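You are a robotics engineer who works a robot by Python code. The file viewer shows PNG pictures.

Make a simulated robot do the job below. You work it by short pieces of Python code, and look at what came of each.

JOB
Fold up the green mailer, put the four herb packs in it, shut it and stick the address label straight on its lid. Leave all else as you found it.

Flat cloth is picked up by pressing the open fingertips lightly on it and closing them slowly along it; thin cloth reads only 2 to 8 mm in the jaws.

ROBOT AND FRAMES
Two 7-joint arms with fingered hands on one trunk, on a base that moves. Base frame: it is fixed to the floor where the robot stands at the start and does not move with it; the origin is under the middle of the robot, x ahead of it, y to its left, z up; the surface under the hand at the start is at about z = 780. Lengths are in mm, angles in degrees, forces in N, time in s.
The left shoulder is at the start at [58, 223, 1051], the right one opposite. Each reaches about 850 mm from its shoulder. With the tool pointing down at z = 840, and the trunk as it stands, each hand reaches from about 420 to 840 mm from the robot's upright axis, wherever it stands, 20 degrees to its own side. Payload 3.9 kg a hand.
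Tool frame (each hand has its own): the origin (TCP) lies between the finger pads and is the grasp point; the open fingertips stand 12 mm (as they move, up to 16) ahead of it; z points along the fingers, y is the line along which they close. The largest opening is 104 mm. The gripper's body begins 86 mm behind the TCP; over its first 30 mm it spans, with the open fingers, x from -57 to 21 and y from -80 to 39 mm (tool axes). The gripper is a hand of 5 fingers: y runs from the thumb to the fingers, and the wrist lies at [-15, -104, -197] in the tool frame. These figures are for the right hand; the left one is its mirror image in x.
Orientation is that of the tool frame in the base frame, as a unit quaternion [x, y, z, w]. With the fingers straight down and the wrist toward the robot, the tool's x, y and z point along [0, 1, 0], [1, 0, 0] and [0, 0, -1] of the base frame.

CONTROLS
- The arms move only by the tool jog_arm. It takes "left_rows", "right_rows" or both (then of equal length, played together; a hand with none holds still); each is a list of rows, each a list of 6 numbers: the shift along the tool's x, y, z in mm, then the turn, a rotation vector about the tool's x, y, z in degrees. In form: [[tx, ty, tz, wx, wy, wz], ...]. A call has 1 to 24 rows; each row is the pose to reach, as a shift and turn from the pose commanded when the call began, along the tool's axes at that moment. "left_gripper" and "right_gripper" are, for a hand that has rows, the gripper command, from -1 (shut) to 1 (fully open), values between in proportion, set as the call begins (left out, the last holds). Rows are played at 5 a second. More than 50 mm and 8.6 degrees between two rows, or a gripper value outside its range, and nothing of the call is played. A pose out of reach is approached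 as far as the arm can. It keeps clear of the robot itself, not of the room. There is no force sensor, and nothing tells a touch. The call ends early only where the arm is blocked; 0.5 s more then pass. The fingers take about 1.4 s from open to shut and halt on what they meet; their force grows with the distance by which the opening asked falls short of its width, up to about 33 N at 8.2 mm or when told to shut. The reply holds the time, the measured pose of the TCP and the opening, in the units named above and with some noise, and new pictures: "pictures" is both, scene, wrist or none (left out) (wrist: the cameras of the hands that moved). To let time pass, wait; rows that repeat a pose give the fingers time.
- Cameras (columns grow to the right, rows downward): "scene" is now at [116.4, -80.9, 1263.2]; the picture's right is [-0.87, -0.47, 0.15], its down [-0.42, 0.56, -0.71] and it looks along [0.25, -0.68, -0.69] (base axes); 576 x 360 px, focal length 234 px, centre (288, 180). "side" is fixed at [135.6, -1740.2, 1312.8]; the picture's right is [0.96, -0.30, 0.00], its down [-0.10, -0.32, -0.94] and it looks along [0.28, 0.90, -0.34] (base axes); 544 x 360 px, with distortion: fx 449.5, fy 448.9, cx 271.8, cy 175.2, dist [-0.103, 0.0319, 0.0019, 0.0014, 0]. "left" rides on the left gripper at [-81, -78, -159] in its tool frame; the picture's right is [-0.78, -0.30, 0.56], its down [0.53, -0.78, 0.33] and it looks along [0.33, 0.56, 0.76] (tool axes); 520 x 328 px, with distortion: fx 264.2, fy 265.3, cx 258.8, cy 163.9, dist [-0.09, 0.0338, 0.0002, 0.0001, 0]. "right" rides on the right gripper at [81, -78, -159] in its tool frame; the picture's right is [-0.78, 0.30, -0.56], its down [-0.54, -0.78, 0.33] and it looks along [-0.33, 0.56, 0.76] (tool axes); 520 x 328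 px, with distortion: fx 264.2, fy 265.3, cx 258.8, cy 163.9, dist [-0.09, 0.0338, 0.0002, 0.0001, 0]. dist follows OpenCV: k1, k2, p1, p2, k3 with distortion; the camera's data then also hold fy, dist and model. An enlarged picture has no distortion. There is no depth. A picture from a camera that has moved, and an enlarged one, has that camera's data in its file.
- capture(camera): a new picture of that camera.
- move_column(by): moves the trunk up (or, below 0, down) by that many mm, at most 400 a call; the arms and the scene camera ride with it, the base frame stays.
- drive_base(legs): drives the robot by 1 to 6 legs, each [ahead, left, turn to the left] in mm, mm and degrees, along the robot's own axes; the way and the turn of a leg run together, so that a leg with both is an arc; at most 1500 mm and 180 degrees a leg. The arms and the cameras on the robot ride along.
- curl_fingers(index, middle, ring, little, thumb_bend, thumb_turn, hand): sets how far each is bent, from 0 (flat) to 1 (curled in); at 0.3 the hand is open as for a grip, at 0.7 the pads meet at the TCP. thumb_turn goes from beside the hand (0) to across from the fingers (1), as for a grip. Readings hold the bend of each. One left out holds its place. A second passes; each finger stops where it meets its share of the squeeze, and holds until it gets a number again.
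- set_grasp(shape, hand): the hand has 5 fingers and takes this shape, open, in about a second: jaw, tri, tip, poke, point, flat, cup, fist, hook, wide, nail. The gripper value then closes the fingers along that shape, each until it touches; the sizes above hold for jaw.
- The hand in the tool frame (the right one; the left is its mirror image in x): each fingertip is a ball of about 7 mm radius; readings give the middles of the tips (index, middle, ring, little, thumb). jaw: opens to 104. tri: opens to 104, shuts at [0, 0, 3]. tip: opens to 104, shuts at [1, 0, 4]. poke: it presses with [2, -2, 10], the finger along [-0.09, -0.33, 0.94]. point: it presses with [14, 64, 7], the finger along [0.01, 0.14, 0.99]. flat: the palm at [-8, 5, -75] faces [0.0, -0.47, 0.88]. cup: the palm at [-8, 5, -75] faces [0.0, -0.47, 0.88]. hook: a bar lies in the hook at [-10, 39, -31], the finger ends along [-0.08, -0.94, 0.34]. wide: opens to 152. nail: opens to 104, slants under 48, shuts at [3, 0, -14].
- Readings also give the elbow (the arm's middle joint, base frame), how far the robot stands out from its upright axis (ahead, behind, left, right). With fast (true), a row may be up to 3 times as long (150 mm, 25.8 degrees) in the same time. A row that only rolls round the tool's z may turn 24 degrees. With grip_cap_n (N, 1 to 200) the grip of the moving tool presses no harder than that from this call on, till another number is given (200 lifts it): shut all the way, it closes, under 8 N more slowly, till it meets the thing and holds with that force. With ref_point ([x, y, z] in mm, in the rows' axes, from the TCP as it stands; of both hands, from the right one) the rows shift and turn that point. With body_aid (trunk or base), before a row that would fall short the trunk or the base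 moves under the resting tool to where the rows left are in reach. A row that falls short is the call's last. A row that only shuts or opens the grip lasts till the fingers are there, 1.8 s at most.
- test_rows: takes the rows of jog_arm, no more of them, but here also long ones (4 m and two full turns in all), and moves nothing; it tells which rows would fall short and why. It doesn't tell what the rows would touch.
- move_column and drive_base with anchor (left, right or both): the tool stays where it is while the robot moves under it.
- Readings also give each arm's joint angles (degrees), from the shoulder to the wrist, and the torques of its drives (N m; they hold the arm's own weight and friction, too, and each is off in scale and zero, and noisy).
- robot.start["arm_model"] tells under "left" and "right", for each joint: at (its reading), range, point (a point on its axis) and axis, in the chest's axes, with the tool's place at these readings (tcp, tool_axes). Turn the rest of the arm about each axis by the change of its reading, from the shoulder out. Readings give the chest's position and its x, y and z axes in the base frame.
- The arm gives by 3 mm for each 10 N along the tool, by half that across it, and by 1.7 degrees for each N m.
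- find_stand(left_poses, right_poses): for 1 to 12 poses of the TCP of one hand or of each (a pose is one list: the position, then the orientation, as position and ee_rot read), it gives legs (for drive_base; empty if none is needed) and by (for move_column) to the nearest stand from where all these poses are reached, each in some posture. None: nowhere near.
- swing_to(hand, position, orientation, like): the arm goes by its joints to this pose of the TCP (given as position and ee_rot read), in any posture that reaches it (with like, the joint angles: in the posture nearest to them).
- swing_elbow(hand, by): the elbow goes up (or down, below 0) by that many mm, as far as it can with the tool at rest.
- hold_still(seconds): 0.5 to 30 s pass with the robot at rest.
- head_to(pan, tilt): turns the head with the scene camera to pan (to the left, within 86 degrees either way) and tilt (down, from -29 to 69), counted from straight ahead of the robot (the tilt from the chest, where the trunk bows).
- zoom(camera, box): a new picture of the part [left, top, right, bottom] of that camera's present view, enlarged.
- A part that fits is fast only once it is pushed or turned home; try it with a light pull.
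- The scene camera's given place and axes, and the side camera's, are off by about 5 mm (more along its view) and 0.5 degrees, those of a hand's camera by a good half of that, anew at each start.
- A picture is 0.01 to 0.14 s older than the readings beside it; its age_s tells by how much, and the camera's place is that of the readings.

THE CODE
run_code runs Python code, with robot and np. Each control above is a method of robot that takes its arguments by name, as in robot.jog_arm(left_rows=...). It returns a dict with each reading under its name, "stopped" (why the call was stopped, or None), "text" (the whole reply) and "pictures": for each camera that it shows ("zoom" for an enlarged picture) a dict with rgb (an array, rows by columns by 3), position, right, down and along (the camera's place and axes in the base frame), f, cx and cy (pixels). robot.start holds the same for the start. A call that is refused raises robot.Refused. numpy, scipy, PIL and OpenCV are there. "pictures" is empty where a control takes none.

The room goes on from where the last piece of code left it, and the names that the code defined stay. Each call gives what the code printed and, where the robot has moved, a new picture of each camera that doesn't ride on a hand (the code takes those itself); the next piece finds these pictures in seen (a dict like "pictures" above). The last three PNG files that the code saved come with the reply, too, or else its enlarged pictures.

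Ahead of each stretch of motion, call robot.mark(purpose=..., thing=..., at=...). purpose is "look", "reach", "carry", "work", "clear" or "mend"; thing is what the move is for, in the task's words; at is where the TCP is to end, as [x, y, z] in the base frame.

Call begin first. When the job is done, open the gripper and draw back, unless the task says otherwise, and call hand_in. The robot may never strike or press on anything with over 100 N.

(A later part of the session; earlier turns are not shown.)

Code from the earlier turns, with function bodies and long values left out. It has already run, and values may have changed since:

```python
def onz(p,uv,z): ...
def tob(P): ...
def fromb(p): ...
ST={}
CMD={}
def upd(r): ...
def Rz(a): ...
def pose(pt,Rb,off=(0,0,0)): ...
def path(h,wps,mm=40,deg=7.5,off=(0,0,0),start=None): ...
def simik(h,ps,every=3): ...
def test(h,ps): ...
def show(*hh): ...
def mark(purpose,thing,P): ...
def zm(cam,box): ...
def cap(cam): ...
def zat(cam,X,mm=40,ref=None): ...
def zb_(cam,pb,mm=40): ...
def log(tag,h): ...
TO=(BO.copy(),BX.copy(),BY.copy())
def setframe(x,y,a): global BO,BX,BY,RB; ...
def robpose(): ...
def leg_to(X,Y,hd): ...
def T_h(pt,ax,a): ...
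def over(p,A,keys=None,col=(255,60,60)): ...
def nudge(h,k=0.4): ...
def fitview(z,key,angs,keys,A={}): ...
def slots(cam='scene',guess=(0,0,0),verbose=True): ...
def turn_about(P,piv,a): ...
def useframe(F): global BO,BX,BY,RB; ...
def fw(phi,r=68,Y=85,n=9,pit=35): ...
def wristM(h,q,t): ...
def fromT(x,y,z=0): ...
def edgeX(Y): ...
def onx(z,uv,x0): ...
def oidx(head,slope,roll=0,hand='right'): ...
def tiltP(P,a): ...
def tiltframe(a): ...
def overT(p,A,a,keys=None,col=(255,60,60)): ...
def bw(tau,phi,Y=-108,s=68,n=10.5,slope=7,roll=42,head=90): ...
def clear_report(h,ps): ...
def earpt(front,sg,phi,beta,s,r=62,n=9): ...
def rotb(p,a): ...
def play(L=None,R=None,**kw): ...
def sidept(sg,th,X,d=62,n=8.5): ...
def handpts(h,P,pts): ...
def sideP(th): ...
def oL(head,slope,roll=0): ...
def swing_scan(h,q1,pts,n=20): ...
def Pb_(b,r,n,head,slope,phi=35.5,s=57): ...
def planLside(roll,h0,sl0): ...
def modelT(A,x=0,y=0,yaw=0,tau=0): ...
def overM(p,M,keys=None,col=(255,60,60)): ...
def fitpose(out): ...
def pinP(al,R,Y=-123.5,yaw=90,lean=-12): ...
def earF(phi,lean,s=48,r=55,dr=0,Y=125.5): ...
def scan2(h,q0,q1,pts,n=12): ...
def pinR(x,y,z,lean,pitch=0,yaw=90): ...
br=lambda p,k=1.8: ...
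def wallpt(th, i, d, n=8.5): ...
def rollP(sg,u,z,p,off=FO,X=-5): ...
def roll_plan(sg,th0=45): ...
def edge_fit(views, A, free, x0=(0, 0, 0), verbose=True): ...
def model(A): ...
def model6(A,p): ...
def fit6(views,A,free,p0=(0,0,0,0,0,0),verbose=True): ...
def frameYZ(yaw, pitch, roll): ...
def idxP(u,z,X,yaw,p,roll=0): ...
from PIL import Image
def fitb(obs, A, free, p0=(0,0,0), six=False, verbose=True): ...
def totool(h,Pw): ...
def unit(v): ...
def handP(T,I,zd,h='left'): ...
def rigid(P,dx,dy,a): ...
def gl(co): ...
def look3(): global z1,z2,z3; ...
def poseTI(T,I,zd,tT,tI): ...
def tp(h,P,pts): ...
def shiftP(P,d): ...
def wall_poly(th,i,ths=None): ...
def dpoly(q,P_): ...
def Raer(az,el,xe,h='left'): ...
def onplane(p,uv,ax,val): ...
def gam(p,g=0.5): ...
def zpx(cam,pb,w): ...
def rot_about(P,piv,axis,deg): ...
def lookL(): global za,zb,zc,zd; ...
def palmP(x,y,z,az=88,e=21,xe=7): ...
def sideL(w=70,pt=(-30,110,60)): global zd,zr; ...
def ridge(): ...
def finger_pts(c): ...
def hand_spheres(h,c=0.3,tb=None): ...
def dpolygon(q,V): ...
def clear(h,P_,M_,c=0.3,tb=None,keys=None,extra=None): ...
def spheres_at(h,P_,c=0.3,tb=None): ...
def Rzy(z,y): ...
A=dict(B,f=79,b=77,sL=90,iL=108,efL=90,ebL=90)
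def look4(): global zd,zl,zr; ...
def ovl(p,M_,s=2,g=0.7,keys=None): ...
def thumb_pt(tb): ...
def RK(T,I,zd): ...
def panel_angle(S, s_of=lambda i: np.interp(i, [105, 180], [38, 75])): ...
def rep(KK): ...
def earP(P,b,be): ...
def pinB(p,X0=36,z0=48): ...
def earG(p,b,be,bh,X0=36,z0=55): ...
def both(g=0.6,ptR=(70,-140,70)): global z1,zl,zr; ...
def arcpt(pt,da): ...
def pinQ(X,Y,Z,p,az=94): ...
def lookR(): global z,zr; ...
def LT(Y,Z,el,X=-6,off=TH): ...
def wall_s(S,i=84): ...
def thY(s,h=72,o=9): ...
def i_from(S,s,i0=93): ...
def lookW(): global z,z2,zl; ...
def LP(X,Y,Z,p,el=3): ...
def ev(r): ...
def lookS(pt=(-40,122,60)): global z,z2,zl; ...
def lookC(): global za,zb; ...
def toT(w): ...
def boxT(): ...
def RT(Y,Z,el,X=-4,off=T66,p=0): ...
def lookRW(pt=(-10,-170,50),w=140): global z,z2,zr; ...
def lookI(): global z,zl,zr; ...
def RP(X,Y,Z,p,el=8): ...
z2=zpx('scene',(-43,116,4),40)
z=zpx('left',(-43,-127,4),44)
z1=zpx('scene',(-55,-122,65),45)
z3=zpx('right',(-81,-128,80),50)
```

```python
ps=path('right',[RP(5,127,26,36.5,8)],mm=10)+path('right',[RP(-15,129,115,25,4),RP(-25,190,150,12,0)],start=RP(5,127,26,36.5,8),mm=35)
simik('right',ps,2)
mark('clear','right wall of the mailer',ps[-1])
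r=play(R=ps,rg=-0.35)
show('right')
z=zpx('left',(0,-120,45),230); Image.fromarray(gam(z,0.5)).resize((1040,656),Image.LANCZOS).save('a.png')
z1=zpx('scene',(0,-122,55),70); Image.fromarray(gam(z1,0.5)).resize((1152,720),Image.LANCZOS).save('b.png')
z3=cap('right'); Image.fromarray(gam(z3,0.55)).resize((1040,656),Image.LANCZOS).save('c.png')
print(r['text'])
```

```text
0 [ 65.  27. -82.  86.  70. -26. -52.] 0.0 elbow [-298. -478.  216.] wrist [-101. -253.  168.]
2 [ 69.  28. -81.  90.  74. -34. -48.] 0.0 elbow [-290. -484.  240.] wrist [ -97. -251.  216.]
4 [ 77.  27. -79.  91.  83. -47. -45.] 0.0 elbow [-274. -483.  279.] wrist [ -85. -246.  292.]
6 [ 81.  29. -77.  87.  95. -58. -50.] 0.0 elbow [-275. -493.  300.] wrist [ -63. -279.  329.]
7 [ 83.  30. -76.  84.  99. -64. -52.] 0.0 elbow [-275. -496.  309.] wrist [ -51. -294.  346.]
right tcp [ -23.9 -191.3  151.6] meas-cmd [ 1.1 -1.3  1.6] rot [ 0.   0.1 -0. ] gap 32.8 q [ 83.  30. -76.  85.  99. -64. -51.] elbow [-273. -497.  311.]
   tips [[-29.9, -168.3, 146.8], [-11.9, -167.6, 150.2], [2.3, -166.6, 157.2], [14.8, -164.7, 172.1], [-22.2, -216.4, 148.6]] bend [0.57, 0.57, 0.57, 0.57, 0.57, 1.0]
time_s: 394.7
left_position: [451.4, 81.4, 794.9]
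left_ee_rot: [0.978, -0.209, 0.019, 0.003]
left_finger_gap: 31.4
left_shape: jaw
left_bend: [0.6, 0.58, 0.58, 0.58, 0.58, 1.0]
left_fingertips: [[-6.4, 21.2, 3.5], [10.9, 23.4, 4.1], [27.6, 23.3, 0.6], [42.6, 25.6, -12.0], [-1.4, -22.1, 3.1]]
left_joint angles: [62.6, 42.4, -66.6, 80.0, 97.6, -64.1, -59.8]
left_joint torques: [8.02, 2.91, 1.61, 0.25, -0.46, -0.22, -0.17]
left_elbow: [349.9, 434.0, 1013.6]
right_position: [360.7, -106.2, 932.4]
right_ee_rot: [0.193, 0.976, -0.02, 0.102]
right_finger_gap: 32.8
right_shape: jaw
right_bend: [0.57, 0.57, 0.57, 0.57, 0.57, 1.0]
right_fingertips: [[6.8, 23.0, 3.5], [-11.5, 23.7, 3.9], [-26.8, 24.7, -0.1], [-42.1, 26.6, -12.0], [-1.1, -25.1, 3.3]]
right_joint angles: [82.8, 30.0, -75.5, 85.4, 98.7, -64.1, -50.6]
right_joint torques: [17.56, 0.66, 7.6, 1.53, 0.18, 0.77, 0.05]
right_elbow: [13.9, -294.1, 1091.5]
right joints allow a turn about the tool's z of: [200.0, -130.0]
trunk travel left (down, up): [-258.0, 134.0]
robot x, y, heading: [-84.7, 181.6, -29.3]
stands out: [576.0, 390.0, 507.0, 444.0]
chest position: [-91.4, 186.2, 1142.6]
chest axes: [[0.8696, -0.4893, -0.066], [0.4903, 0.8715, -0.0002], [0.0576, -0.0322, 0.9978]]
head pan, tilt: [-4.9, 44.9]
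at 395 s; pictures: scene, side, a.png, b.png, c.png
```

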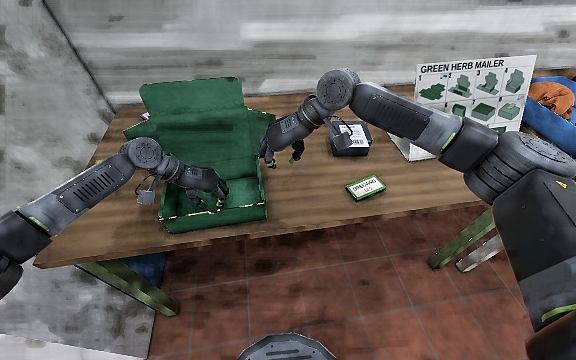

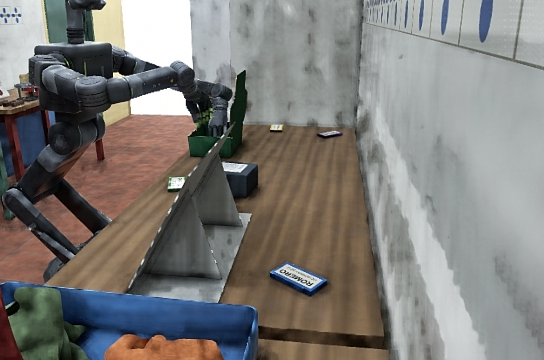

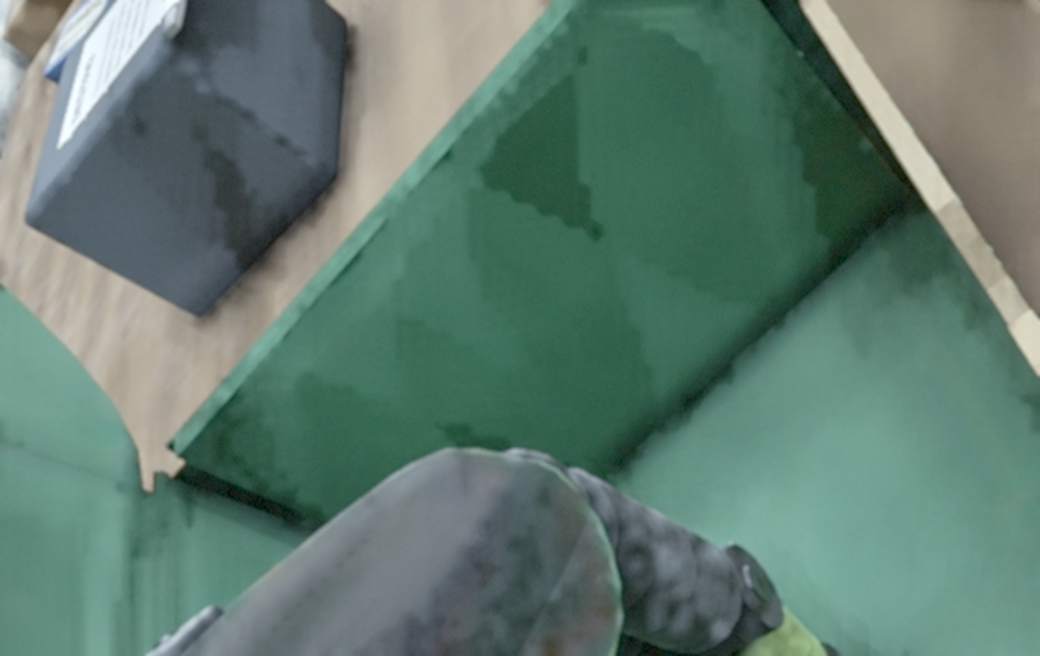

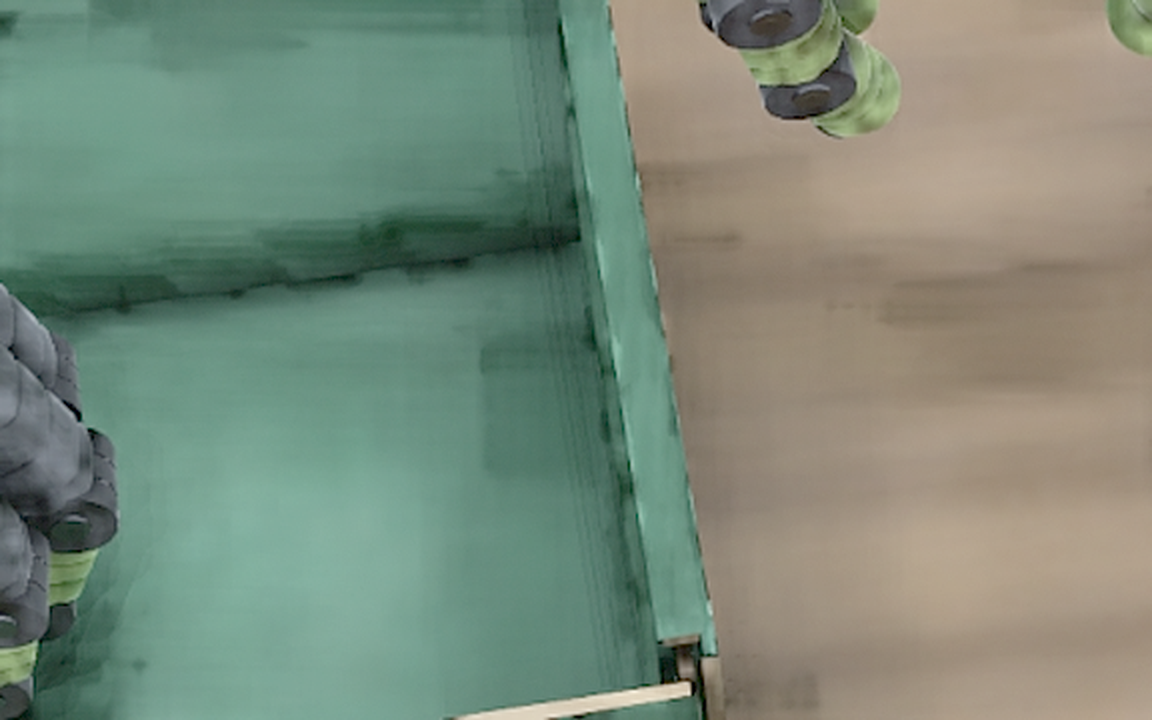

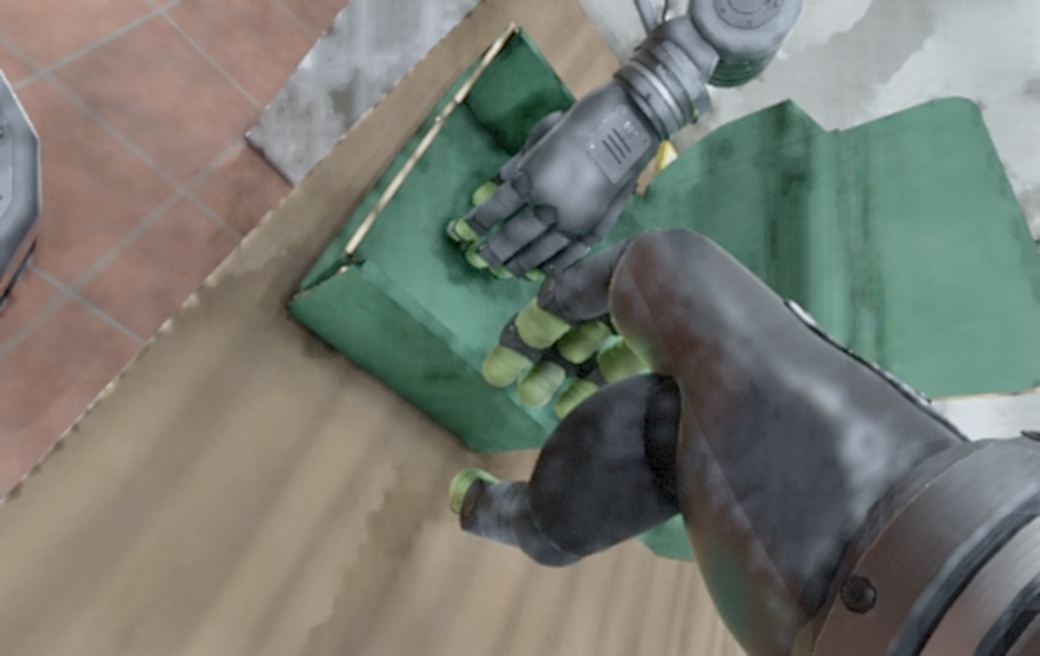

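```python
def zW(cam,pw,w): return zpx(cam,tob(pw),w)
def sv(p,name,g=0.7):
    H,W=p['rgb'].shape[:2]; Image.fromarray(gam(p,g)).resize((2*W,2*H),Image.LANCZOS).save(name)
zo=zW('scene',fromT(-110,-395,15),70); sv(zo,'a.png')
zo2=zW('side',fromT(-110,-395,15),60); sv(zo2,'b.png')
zm_=zW('side',fromT(240,380,15),100); sv(zm_,'c.png')
```

```text
at 395 s; pictures: a.png, b.png, c.png
```

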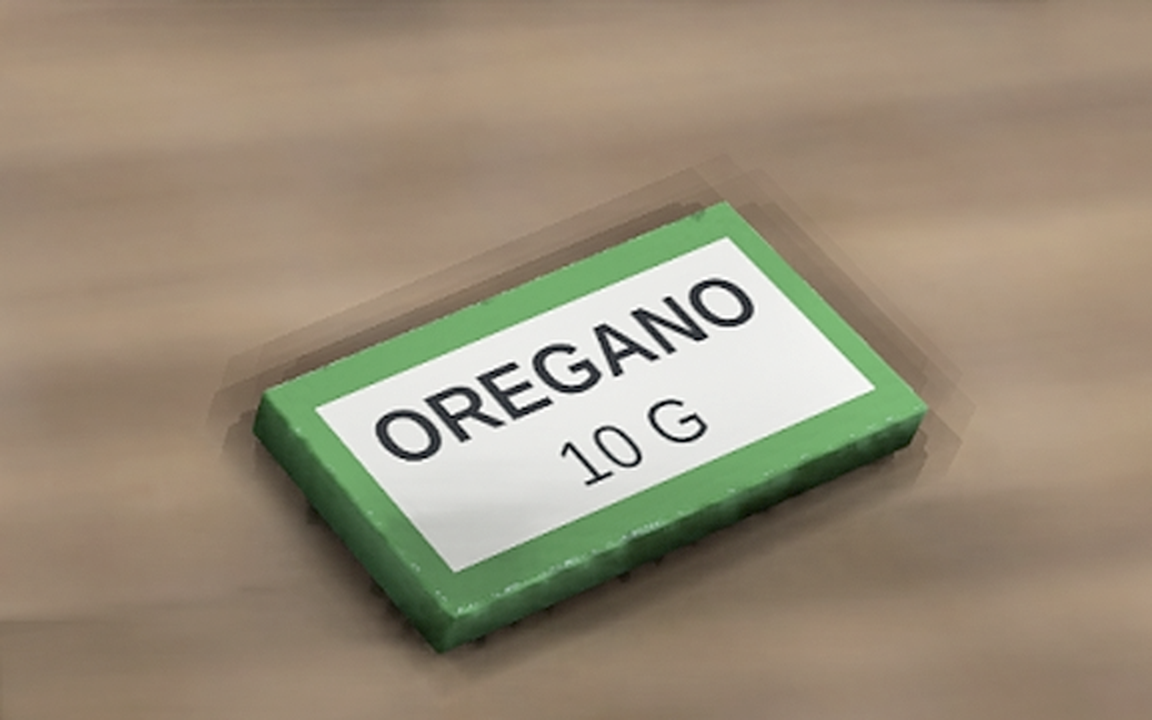

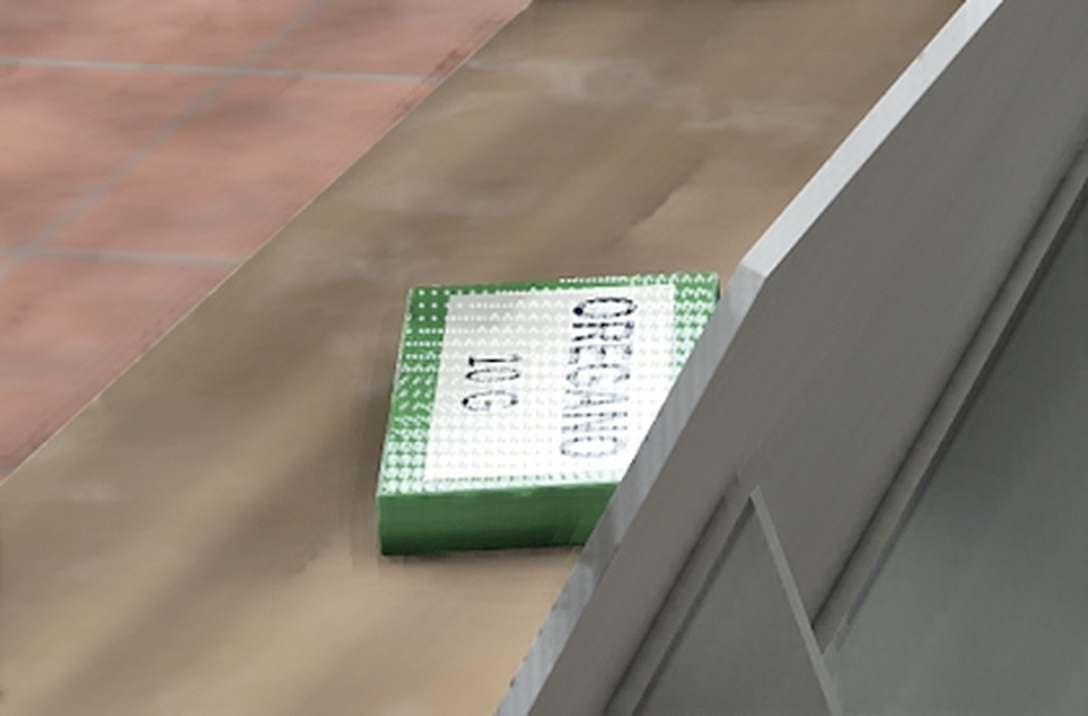

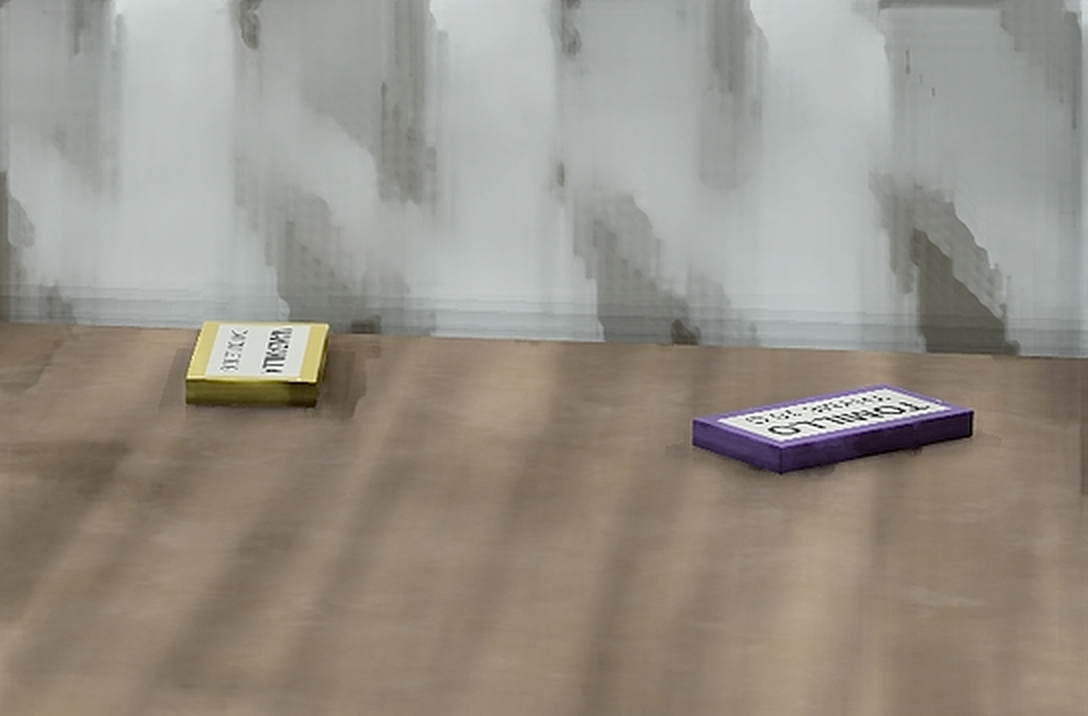

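```python
ZT=fromT(0,0,0)[2]
def px(uv): return np.array(uv)/2.0-0.25
def pack(p,uvs,h=15,name=''):
    W=np.array([onz(p,px(uv),ZT+h) for uv in uvs]); T=np.array([toT(w) for w in W])
    e=[T[(i+1)%4]-T[i] for i in range(4)]; L=[np.linalg.norm(x) for x in e]
    a=(e[0]-e[2]) if L[0]+L[2]>L[1]+L[3] else (e[1]-e[3])
    b=(e[1]-e[3]) if L[0]+L[2]>L[1]+L[3] else (e[0]-e[2])
    print(name,'T centre',T.mean(0).round(1),'sides',np.round(L,1),'long axis az(T)',np.degrees(np.arctan2(a[1],a[0])).round(1),'short',np.degrees(np.arctan2(b[1],b[0])).round(1),'box',tob(W.mean(0)).round(1))
    return W
Wo=pack(zo,[(265,391),(726,201),(928,406),(452,617)],15,'oreg')
print(toT(onz(zo,px((443,654)),ZT)),toT(onz(zo,px((452,617)),ZT+15)))
Wm=pack(zm_,[(186,379),(204,321),(329,324),(316,383)],15,'manz')
print(toT(onz(zm_,px((187,403)),ZT)),toT(onz(zm_,px((186,379)),ZT+15)))
Wt=pack(zm_,[(693,418),(880,385),(974,409),(781,447)],15,'tom')
print(toT(onz(zm_,px((781,472)),ZT)),toT(onz(zm_,px((781,447)),ZT+15)))
print('oreg from side',[toT(onz(zo2,px(uv),ZT+15)).round(1) for uv in [(410,287),(717,272),(376,495)]],[toT(w).round(1) for w in Wo])
zr_=zW('side',fromT(330,-905,15),100); sv(zr_,'a.png')
print(boxT(), toT([ST['robot x, y, heading'][0],ST['robot x, y, heading'][1],0]), np.degrees(np.arctan2(TO[1][1],TO[1][0])))
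```

```text
oreg T centre [-116.9 -393.    15. ] sides [108.3  56.8 108.9  57. ] long axis az(T) -72.5 short -162.9 box [ -47.4 -445.5   15. ]
[-158.23261424 -352.2154517     0.        ] [-160.53066124 -349.46852166   15.        ]
manz T centre [109.9 387.   15. ] sides [109.2  57.6 110.5  57.3] long axis az(T) 94.2 short 1.7 box [223.1 320.4  15. ]
[ 83.18793572 347.88646978   0.        ] [ 85.23020079 331.62344166  15.        ]
tom T centre [367.2 310.3  15. ] sides [103.9  54.4 109.5  57.6] long axis az(T) 42.5 short -45.0 box [475.6 229.3  15. ]
[347.24196784 268.82870925   0.        ] [347.20038372 252.90260438  15.        ]
oreg from side [array([-152.5, -359.8,   15. ]), array([ -97.8, -343.5,   15. ]), array([-120.2, -462.9,   15. ])] [array([-105.9, -332.9,   15. ]), array([ -73.4, -436.2,   15. ]), array([-127.6, -453.2,   15. ]), array([-160.5, -349.5,   15. ])]
(array([-94.7,  54.5,   0. ]), np.float64(3.2)) [-633.82762976  -70.77228741 -780.8       ] -25.6
at 395 s; pictures: a.png
```

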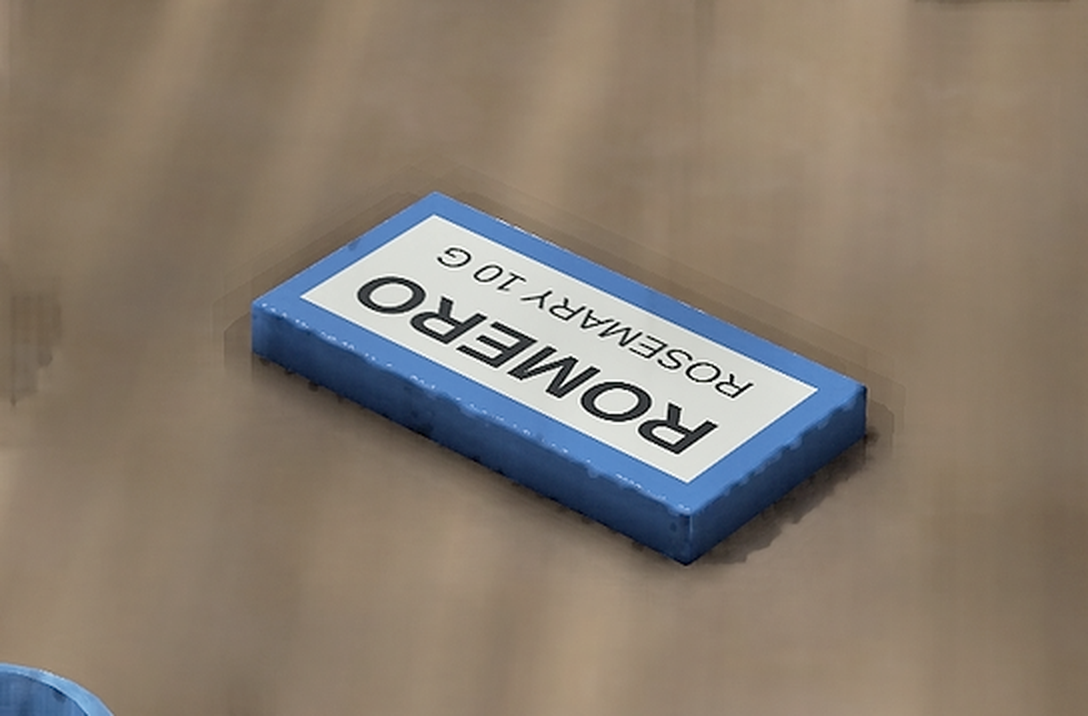

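```python
h=11.3
Wo=pack(zo,[(265,391),(726,201),(928,406),(452,617)],h,'oreg')
Wm=pack(zm_,[(186,379),(204,321),(329,324),(316,383)],h,'manz')
Wt=pack(zm_,[(693,418),(880,385),(974,409),(781,447)],h,'tom')
Wr=pack(zr_,[(251,303),(436,191),(866,386),(691,514)],h,'rom')
print(toT(onz(zr_,px((690,565)),ZT)),toT(Wr[3]))
print('oreg from side',[toT(onz(zo2,px(uv),ZT+h)).round(1) for uv in [(410,287),(717,272),(376,495)]],[toT(w).round(1) for w in Wo])
print(robot.start['text'][:1500])
s=cap('side'); Image.fromarray(gam(s,0.6)).resize((1632,1080),Image.LANCZOS).save('a.png')
z=zm('side',[0,100,280,300]); sv(z,'b.png',0.55)
```

```text
oreg T centre [-114.1 -395.    11.3] sides [109.   57.2 109.6  57.4] long axis az(T) -72.5 short -162.9 box [ -44.8 -447.7   11.3]
manz T centre [107.8 401.9  11.3] sides [110.   58.  111.3  57.7] long axis az(T) 94.2 short 1.7 box [221.9 335.5  11.3]
tom T centre [367.  324.7  11.3] sides [104.6  54.8 110.3  58. ] long axis az(T) 42.5 short -45.0 box [476.2 243.7  11.3]
rom T centre [ 330.9 -893.3   11.3] sides [ 57.6 109.   56.7 109.4] long axis az(T) -33.2 short 56.7 box [ 371.3 -970.4   11.3]
[ 361.30021513 -946.79396879    0.        ] [ 361.16864973 -946.97619833   11.3       ]
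oreg from side [array([-156.4, -350.2,   11.3]), array([-101.3, -333.7,   11.3]), array([-123.9, -454. ,   11.3])] [array([-103.1, -334.6,   11.3]), array([ -70.4, -438.6,   11.3]), array([-125. , -455.7,   11.3]), array([-158.1, -351.2,   11.3])]
time_s: 0.0
left_position: [499.9, -59.5, 1056.5]
left_ee_rot: [0.707, 0.708, -0.001, -0.001]
left_finger_gap: 104.0
left_shape: jaw
left_bend: [0.3, 0.3, 0.3, 0.3, 0.3, 0.97]
left_fingertips: [[-5.5, 57.7, 3.0], [11.1, 59.4, 4.4], [27.6, 59.5, 0.1], [43.0, 56.7, -18.8], [-0.8, -59.6, 1.2]]
left_joint angles: [105.8, 1.8, -59.0, 89.8, 55.5, -115.2, 71.4]
left_joint torques: [17.22, 1.08, 6.43, -0.57, -0.8, 0.15, -0.11]
left_elbow: [382.9, 215.3, 1097.5]
right_position: [370.0, -506.2, 1002.6]
right_ee_rot: [0.707, 0.708, 0.0, 0.0]
right_finger_gap: 103.8
right_shape: jaw
right_bend: [0.3, 0.3, 0.3, 0.3, 0.3, 0.97]
right_fingertips: [[6.2, 58.5, 3.1], [-10.6, 59.4, 4.2], [-28.2, 59.2, 0.3], [-42.8, 56.7, -19.1], [-0.6, -58.6, 2.1]]
right_joint angles: [47.5, 124.7, -34.5, 111.0, 118.2, -51.2, -0.5]
right_joint torques: [2.69, 11.15, 6.92, -2.73, -0.15, 0.87, 0.03]
right_elbow: [-37.5, -498.5, 1201.3]
trunk travel left (down, up): [-175.0, 216.0]
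robot x, y, heading: [1.8, -2.0, 0.1]
stands out: [576.0, 424.0, 287.0, 580.0]
chest position: [19.8, -2.1, 1056.5]
chest axes: [[0.9859, 0.0004, -0.1674], [0.0, 1.0, 0.0024], [0.1674, -0.0024, 0.9859]]
head pan, tilt: [-62.1, 39.4]
at 395 s; pictures: a.png, b.png
```

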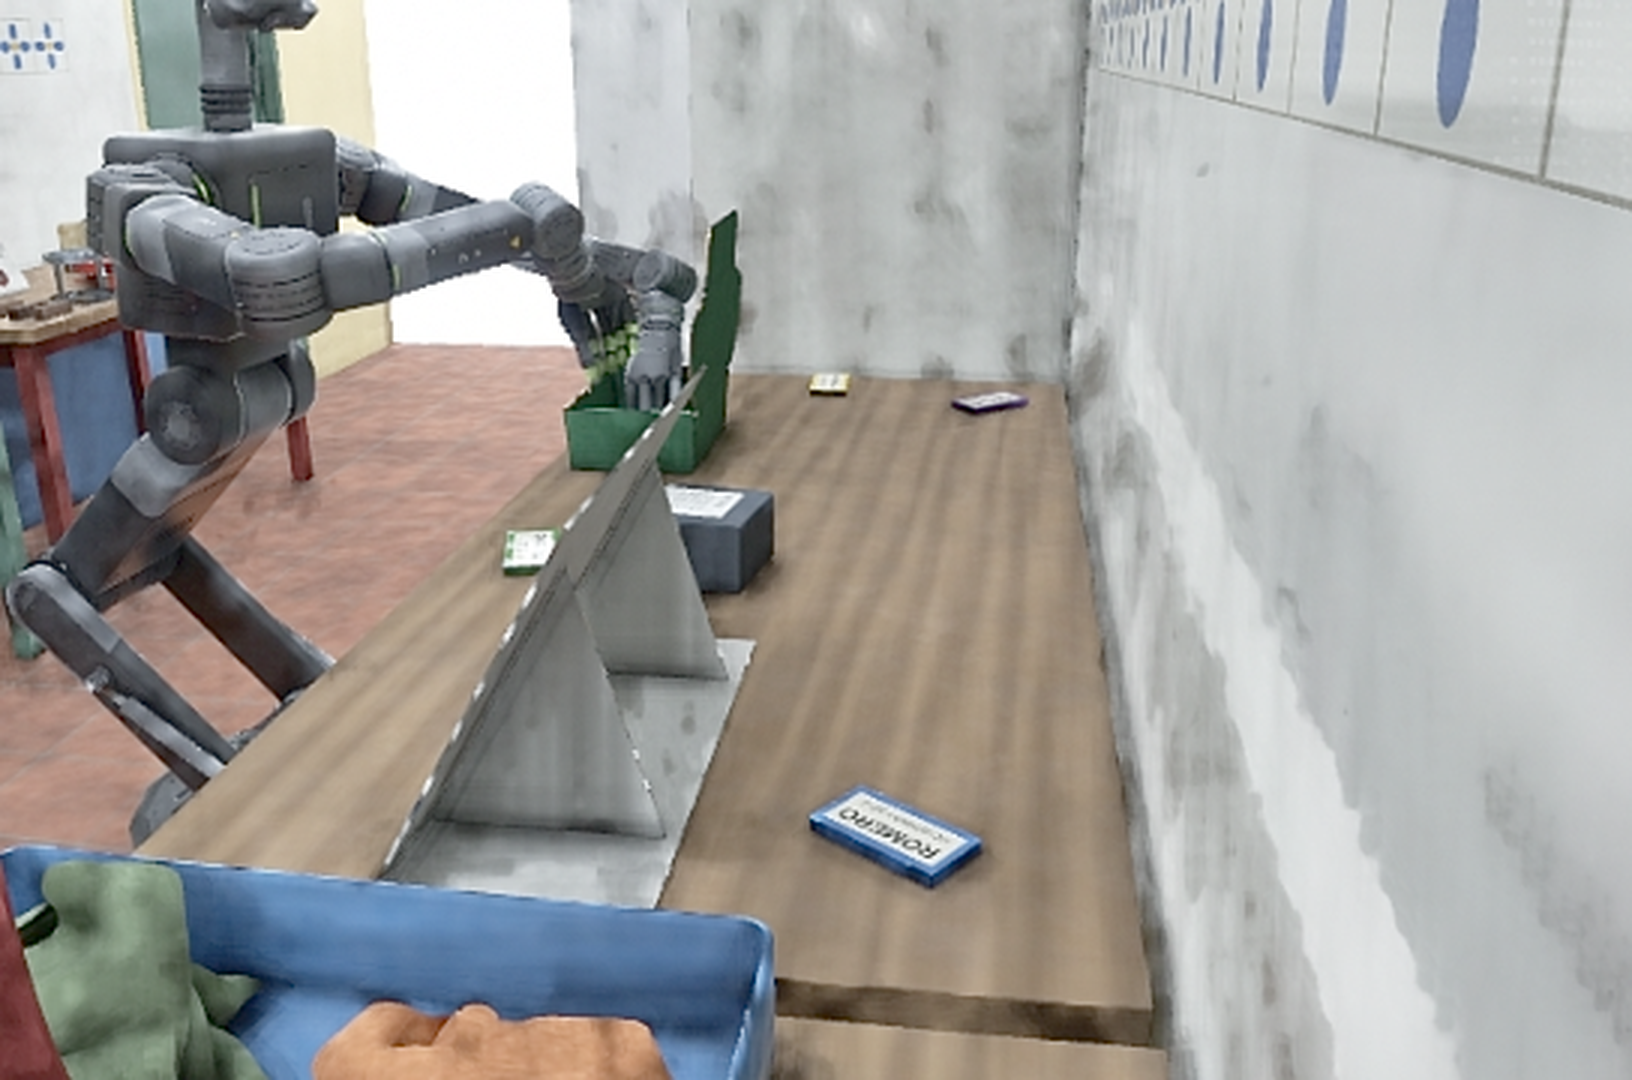

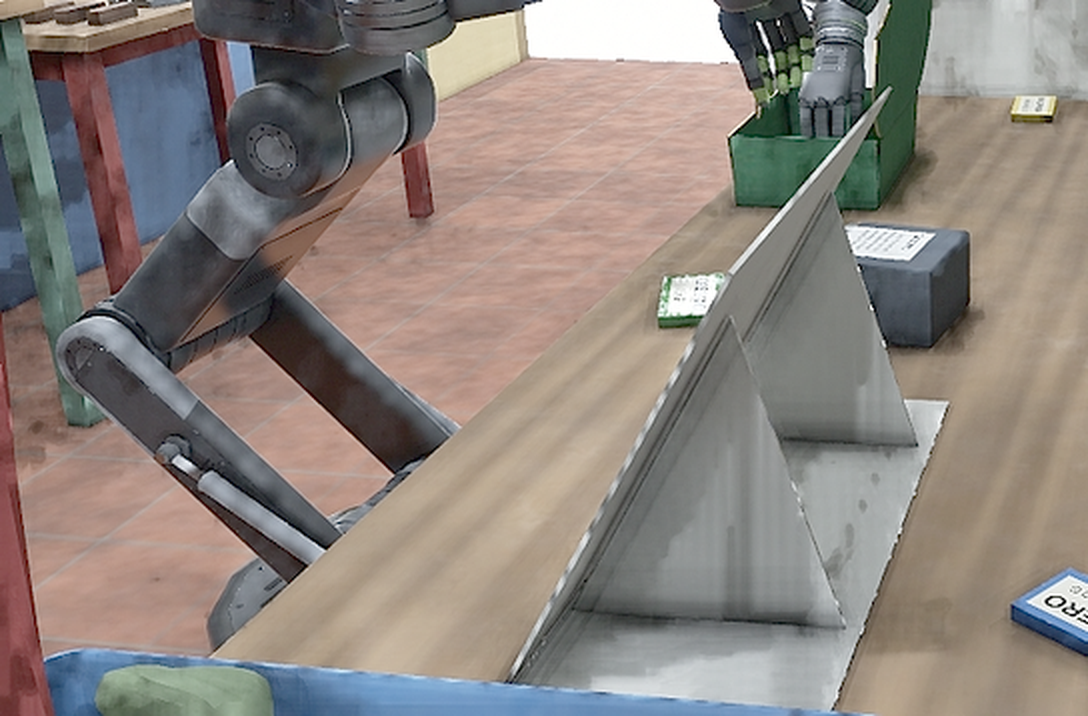

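```python
A.update(f=85,b=86,efL=90,efR=90,ebL=90,ebR=90,sL=90,sR=90,iL=180,iR=180)
M=model(A)
z1=zpx('scene',(20,0,130),220); zr=cap('right')
Image.fromarray(ovl(z1,M,keys=[k for k in M if k[0] in 'fbltds' and k!='slot'])).save('a.png'); sv(z1,'b.png')
Image.fromarray(ovl(zr,M,keys=[k for k in M if k[0] in 'fbltds' and k!='slot'])).save('c.png')
for k in M: print(k,np.round(M[k]).tolist())
```

```text
base [[-82.0, -128.0, 2.0], [82.0, -128.0, 2.0], [82.0, 128.0, 2.0], [-82.0, 128.0, 2.0]]
f [[-82.0, -126.0, 2.0], [-89.0, -126.0, 82.0], [-89.0, 126.0, 82.0], [-82.0, 126.0, 2.0]]
b [[82.0, -126.0, 2.0], [87.0, -126.0, 81.0], [87.0, 126.0, 81.0], [82.0, 126.0, 2.0]]
l [[87.0, -117.0, 81.0], [98.0, -117.0, 240.0], [98.0, 117.0, 240.0], [87.0, 117.0, 81.0]]
t [[98.0, -112.0, 240.0], [102.0, -112.0, 294.0], [103.0, -107.0, 309.0], [103.0, -92.0, 316.0], [103.0, 92.0, 316.0], [103.0, 107.0, 309.0], [102.0, 112.0, 294.0], [98.0, 112.0, 240.0]]
efL [[-82.0, 126.0, 5.0], [-10.0, 126.0, 11.0], [-6.0, 126.0, 16.0], [-11.0, 126.0, 70.0], [-37.0, 126.0, 80.0], [-88.0, 126.0, 80.0]]
ebL [[82.0, 126.0, 5.0], [9.0, 126.0, 10.0], [6.0, 126.0, 14.0], [10.0, 126.0, 69.0], [35.0, 126.0, 79.0], [87.0, 126.0, 80.0]]
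dL [[87.0, 117.0, 84.0], [88.0, 133.0, 88.0], [88.0, 149.0, 98.0], [90.0, 168.0, 120.0], [92.0, 188.0, 152.0], [96.0, 188.0, 209.0], [98.0, 117.0, 233.0]]
sL [[-83.0, 128.0, 2.0], [83.0, 128.0, 2.0], [83.0, 128.0, 83.0], [-83.0, 128.0, 83.0]]
iL [[-79.0, 121.0, 83.0], [79.0, 121.0, 83.0], [76.0, 121.0, 4.0], [58.0, 121.0, 4.0], [56.0, 121.0, 1.0], [30.0, 121.0, 1.0], [28.0, 121.0, 4.0], [-28.0, 121.0, 4.0], [-30.0, 121.0, 1.0], [-56.0, 121.0, 1.0], [-58.0, 121.0, 4.0], [-76.0, 121.0, 4.0]]
efR [[-82.0, -126.0, 5.0], [-10.0, -126.0, 11.0], [-6.0, -126.0, 16.0], [-11.0, -126.0, 70.0], [-37.0, -126.0, 80.0], [-88.0, -126.0, 80.0]]
ebR [[82.0, -126.0, 5.0], [9.0, -126.0, 10.0], [6.0, -126.0, 14.0], [10.0, -126.0, 69.0], [35.0, -126.0, 79.0], [87.0, -126.0, 80.0]]
dR [[87.0, -117.0, 84.0], [88.0, -133.0, 88.0], [88.0, -149.0, 98.0], [90.0, -168.0, 120.0], [92.0, -188.0, 152.0], [96.0, -188.0, 209.0], [98.0, -117.0, 233.0]]
sR [[-83.0, -128.0, 2.0], [83.0, -128.0, 2.0], [83.0, -128.0, 83.0], [-83.0, -128.0, 83.0]]
iR [[-79.0, -121.0, 83.0], [79.0, -121.0, 83.0], [76.0, -121.0, 4.0], [58.0, -121.0, 4.0], [56.0, -121.0, 1.0], [30.0, -121.0, 1.0], [28.0, -121.0, 4.0], [-28.0, -121.0, 4.0], [-30.0, -121.0, 1.0], [-56.0, -121.0, 1.0], [-58.0, -121.0, 4.0], [-76.0, -121.0, 4.0]]
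slot [[60.0, 122.0, 3.0], [43.0, 122.0, 3.0], [27.0, 122.0, 3.0], [-27.0, 122.0, 3.0], [-43.0, 122.0, 3.0], [-60.0, 122.0, 3.0], [60.0, -122.0, 3.0], [43.0, -122.0, 3.0], [27.0, -122.0, 3.0], [-27.0, -122.0, 3.0], [-43.0, -122.0, 3.0], [-60.0, -122.0, 3.0]]
at 395 s; pictures: a.png, b.png, c.png
```

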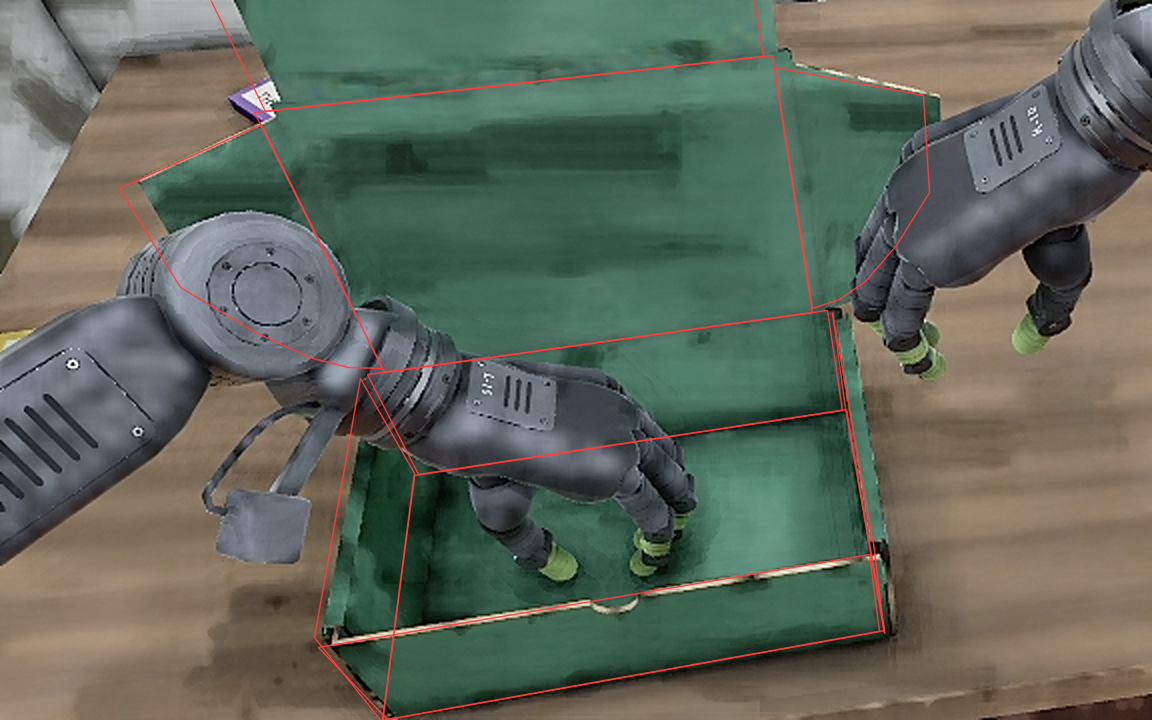

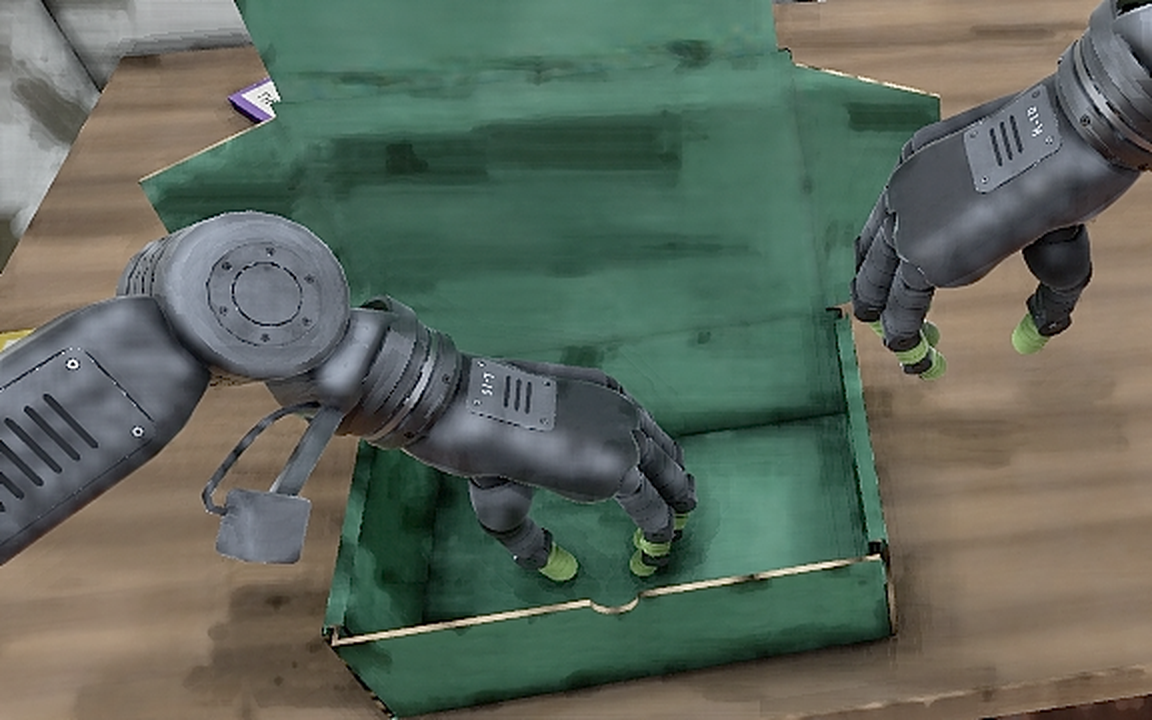

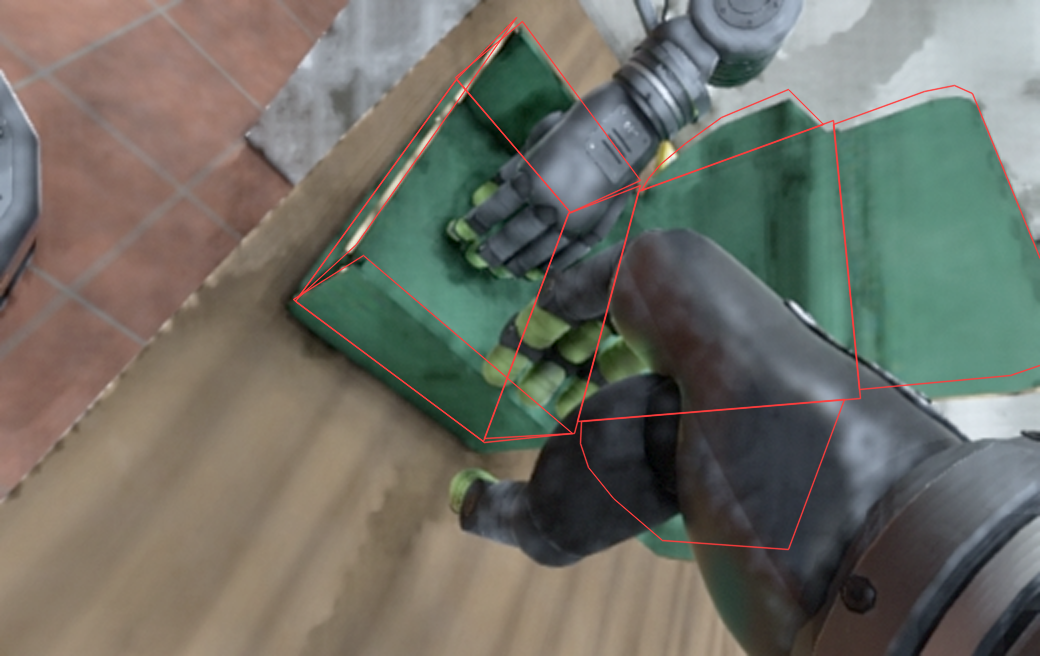

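```python
obs=[(z1,'f',2,(331,641)),(z1,'f',1,(879,557)),(z1,'dL',5,(140,181)),(z1,'dR',5,(940,97)),(z1,'l',1,(790,51)),(z1,'l',2,(280,105)),(zr,'dL',5,(789,100)),(zr,'l',2,(835,130)),(zr,'f',2,(513,26)),(zr,'f',1,(348,252))]
x,B,M_=fitb(obs,A,['f','b','l'],(0,-5,0))
setframe(*x[:3]); A=B; M=model(A); print(boxT())
AZT=np.degrees(np.arctan2(TO[1][1],TO[1][0]))
def PT(x,y,z,az,el=0,xe=0,off=(0,0,0)):
    R=Rz(AZT)@Raer(az,el,xe); return (fromT(x,y,z)-R@np.asarray(off,float),R)
def PB(x,y,z,az,el=0,xe=0,off=(0,0,0)): return pose((x,y,z),Raer(az,el,xe),off)
def chk(h,ps,c=0.4,keys=('f','b','l','t','dL','dR','sL','sR','iL','iR'),every=1):
    for i,P in enumerate(ps):
        o=clear(h,P,M,c,keys=list(keys))
        if len(o)>1 or o['Z'][0]<10: print(i,tob(P[0]).round(),o)
print(tob(CMD['left'][0]))
pl=path('left',[PB(-14,24,60,-90),PB(-22,60,125,-82),PB(-10,215,130,-45),PT(30,365,110,-10),PT(106,402,65,3)],mm=45,deg=8)
pr=path('right',[PT(-113,-330,120,45),PT(-113,-394.5,60,17.5)],mm=40,deg=8)
chk('left',pl); chk('right',pr)
simik('left',pl+path('left',[PT(108,402,12,3)],start=pl[-1]),3); simik('right',pr+path('right',[PT(-113,-394.5,12,17.5)],start=pr[-1]),3)
test('left',pl+[PT(108,402,12,3)]); test('right',pr+[PT(-113,-394.5,12,17.5)]); print(len(pl),len(pr))
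```

```text
pose [16.  -6.7 -1. ] {'f': np.float64(74.5), 'b': np.float64(97.3), 'l': np.float64(-11.9)}
res [[1.1, 0.2], [0.3, 0.1], [0.9, -0.2], [-0.4, -0.4], [-0.2, 1.7], [-2.4, 0.3], [0.6, -0.9], [-0.1, 1.4], [1.4, -0.2], [-0.7, -0.1]]
(array([-78.4,  48.7,   0. ]), np.float64(2.2))
[-30.345962    24.08408049   7.        ]
0 [ 65.  42. -66.  79.  99. -67. -58.] 0.0 elbow [-257.  303.  242.] wrist [-10. 128. 231.]
3 [ 72.  49. -63.  86. 101. -72. -46.] 0.0 elbow [-268.  337.  282.] wrist [-22. 165. 322.]
6 [ 69.  63. -62.  91.  98. -64. -32.] 0.0 elbow [-322.  389.  297.] wrist [-54. 251. 325.]
9 [ 68.  68. -62.  86.  92. -59. -20.] 0.0 elbow [-344.  405.  306.] wrist [-56. 311. 323.]
12 [ 73.  58. -63.  65.  83. -57. -11.] 0.0 elbow [-301.  373.  300.] wrist [  0. 340. 311.]
15 [ 80.  38. -63.  24.  80. -51. -18.] 0.0 elbow [-224.  283.  301.] wrist [ 69. 356. 277.]
16 [ 82.  30. -64.   7.  82. -46. -23.] 16.4 elbow [-203.  242.  308.] wrist [ 75. 351. 262.]
17 [ 79.  30. -62.   7.  82. -43. -24.] 21.2 elbow [-206.  241.  295.] wrist [ 71. 349. 236.]
18 [ 77.  30. -61.   7.  82. -40. -24.] 26.9 elbow [-208.  239.  282.] wrist [ 66. 346. 211.]
0 [ 82.  34. -76.  88.  98. -62. -45.] 0.0 elbow [-295. -517.  308.] wrist [ -71. -316.  341.]
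3 [ 80.  46. -76.  93.  94. -58. -29.] 0.0 elbow [-341. -566.  308.] wrist [ -95. -391.  328.]
6 [ 78.  56. -76.  94.  90. -55. -14.] 0.0 elbow [-385. -598.  313.] wrist [-116. -459.  317.]
9 [ 74.  61. -79.  97.  73. -48.  10.] 0.0 elbow [-413. -612.  303.] wrist [-142. -479.  272.]
12 [ 67.  59. -81.  94.  64. -42.  20.] 0.0 elbow [-415. -608.  282.] wrist [-148. -484.  209.]
left left hand would fall short: row 17, 18 (row 17: the arm is stretched; short by 23.0 mm and 3.0 degrees; the last pose is in reach with the trunk moved by -200.0 mm; with body_aid the robot looks for a place from which the rows are in reach)
left fingertips at the last pose, as now bent (base frame): [[806.0, 274.0, 790.0], [814.0, 289.0, 789.0], [820.0, 304.0, 792.0], [828.0, 318.0, 805.0], [768.0, 295.0, 790.0]]
right every row is in reach
right fingertips at the last pose, as now bent (base frame): [[269.0, -332.0, 789.0], [267.0, -350.0, 789.0], [265.0, -366.0, 793.0], [266.0, -382.0, 805.0], [220.0, -332.0, 790.0]]
17 11
at 395 s; pictures: scene, side
```

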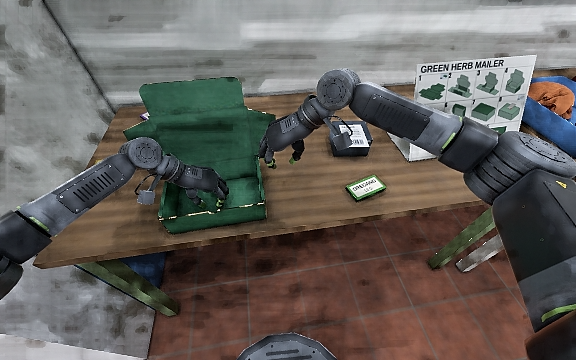

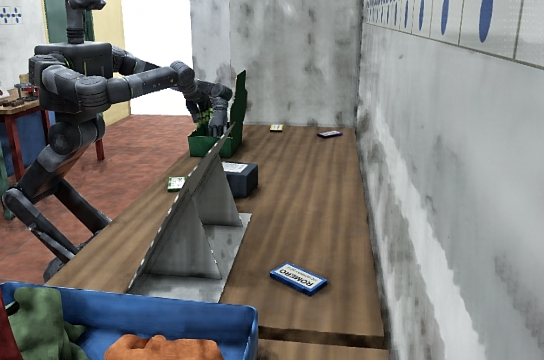

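```python
setframe(0,0,-x[2]); setframe(-x[0],-x[1],0); print(boxT())
A.update(f=85,b=86,l=0)
obs2=obs+[(zr,'sR',0,(290,306)),(zr,'sR',1,(474,450)),(z1,'sR',0,(894,634))]
x,B,M_=fitb(obs2,A,['f','b','l'],(0,-5,0))
sv(zr,'a.png',0.5)
s=cap('scene'); Image.fromarray(gam(s,0.5)).resize((1728,1080),Image.LANCZOS).save('b.png')
```

```text
(array([-94.7,  54.5,   0. ]), np.float64(3.2))
pose [ 0.9 -6.8 -1. ] {'f': np.float64(84.6), 'b': np.float64(89.2), 'l': np.float64(-5.3)}
res [[0.4, -0.5], [0.7, -0.8], [0.9, -0.0], [0.1, -0.5], [0.2, 1.2], [-2.1, -0.0], [0.7, -1.6], [0.3, 1.5], [2.5, -2.7], [-0.3, -1.1], [-2.6, -0.7], [3.9, 1.1], [0.3, -0.5]]
at 395 s; pictures: a.png, b.png
```

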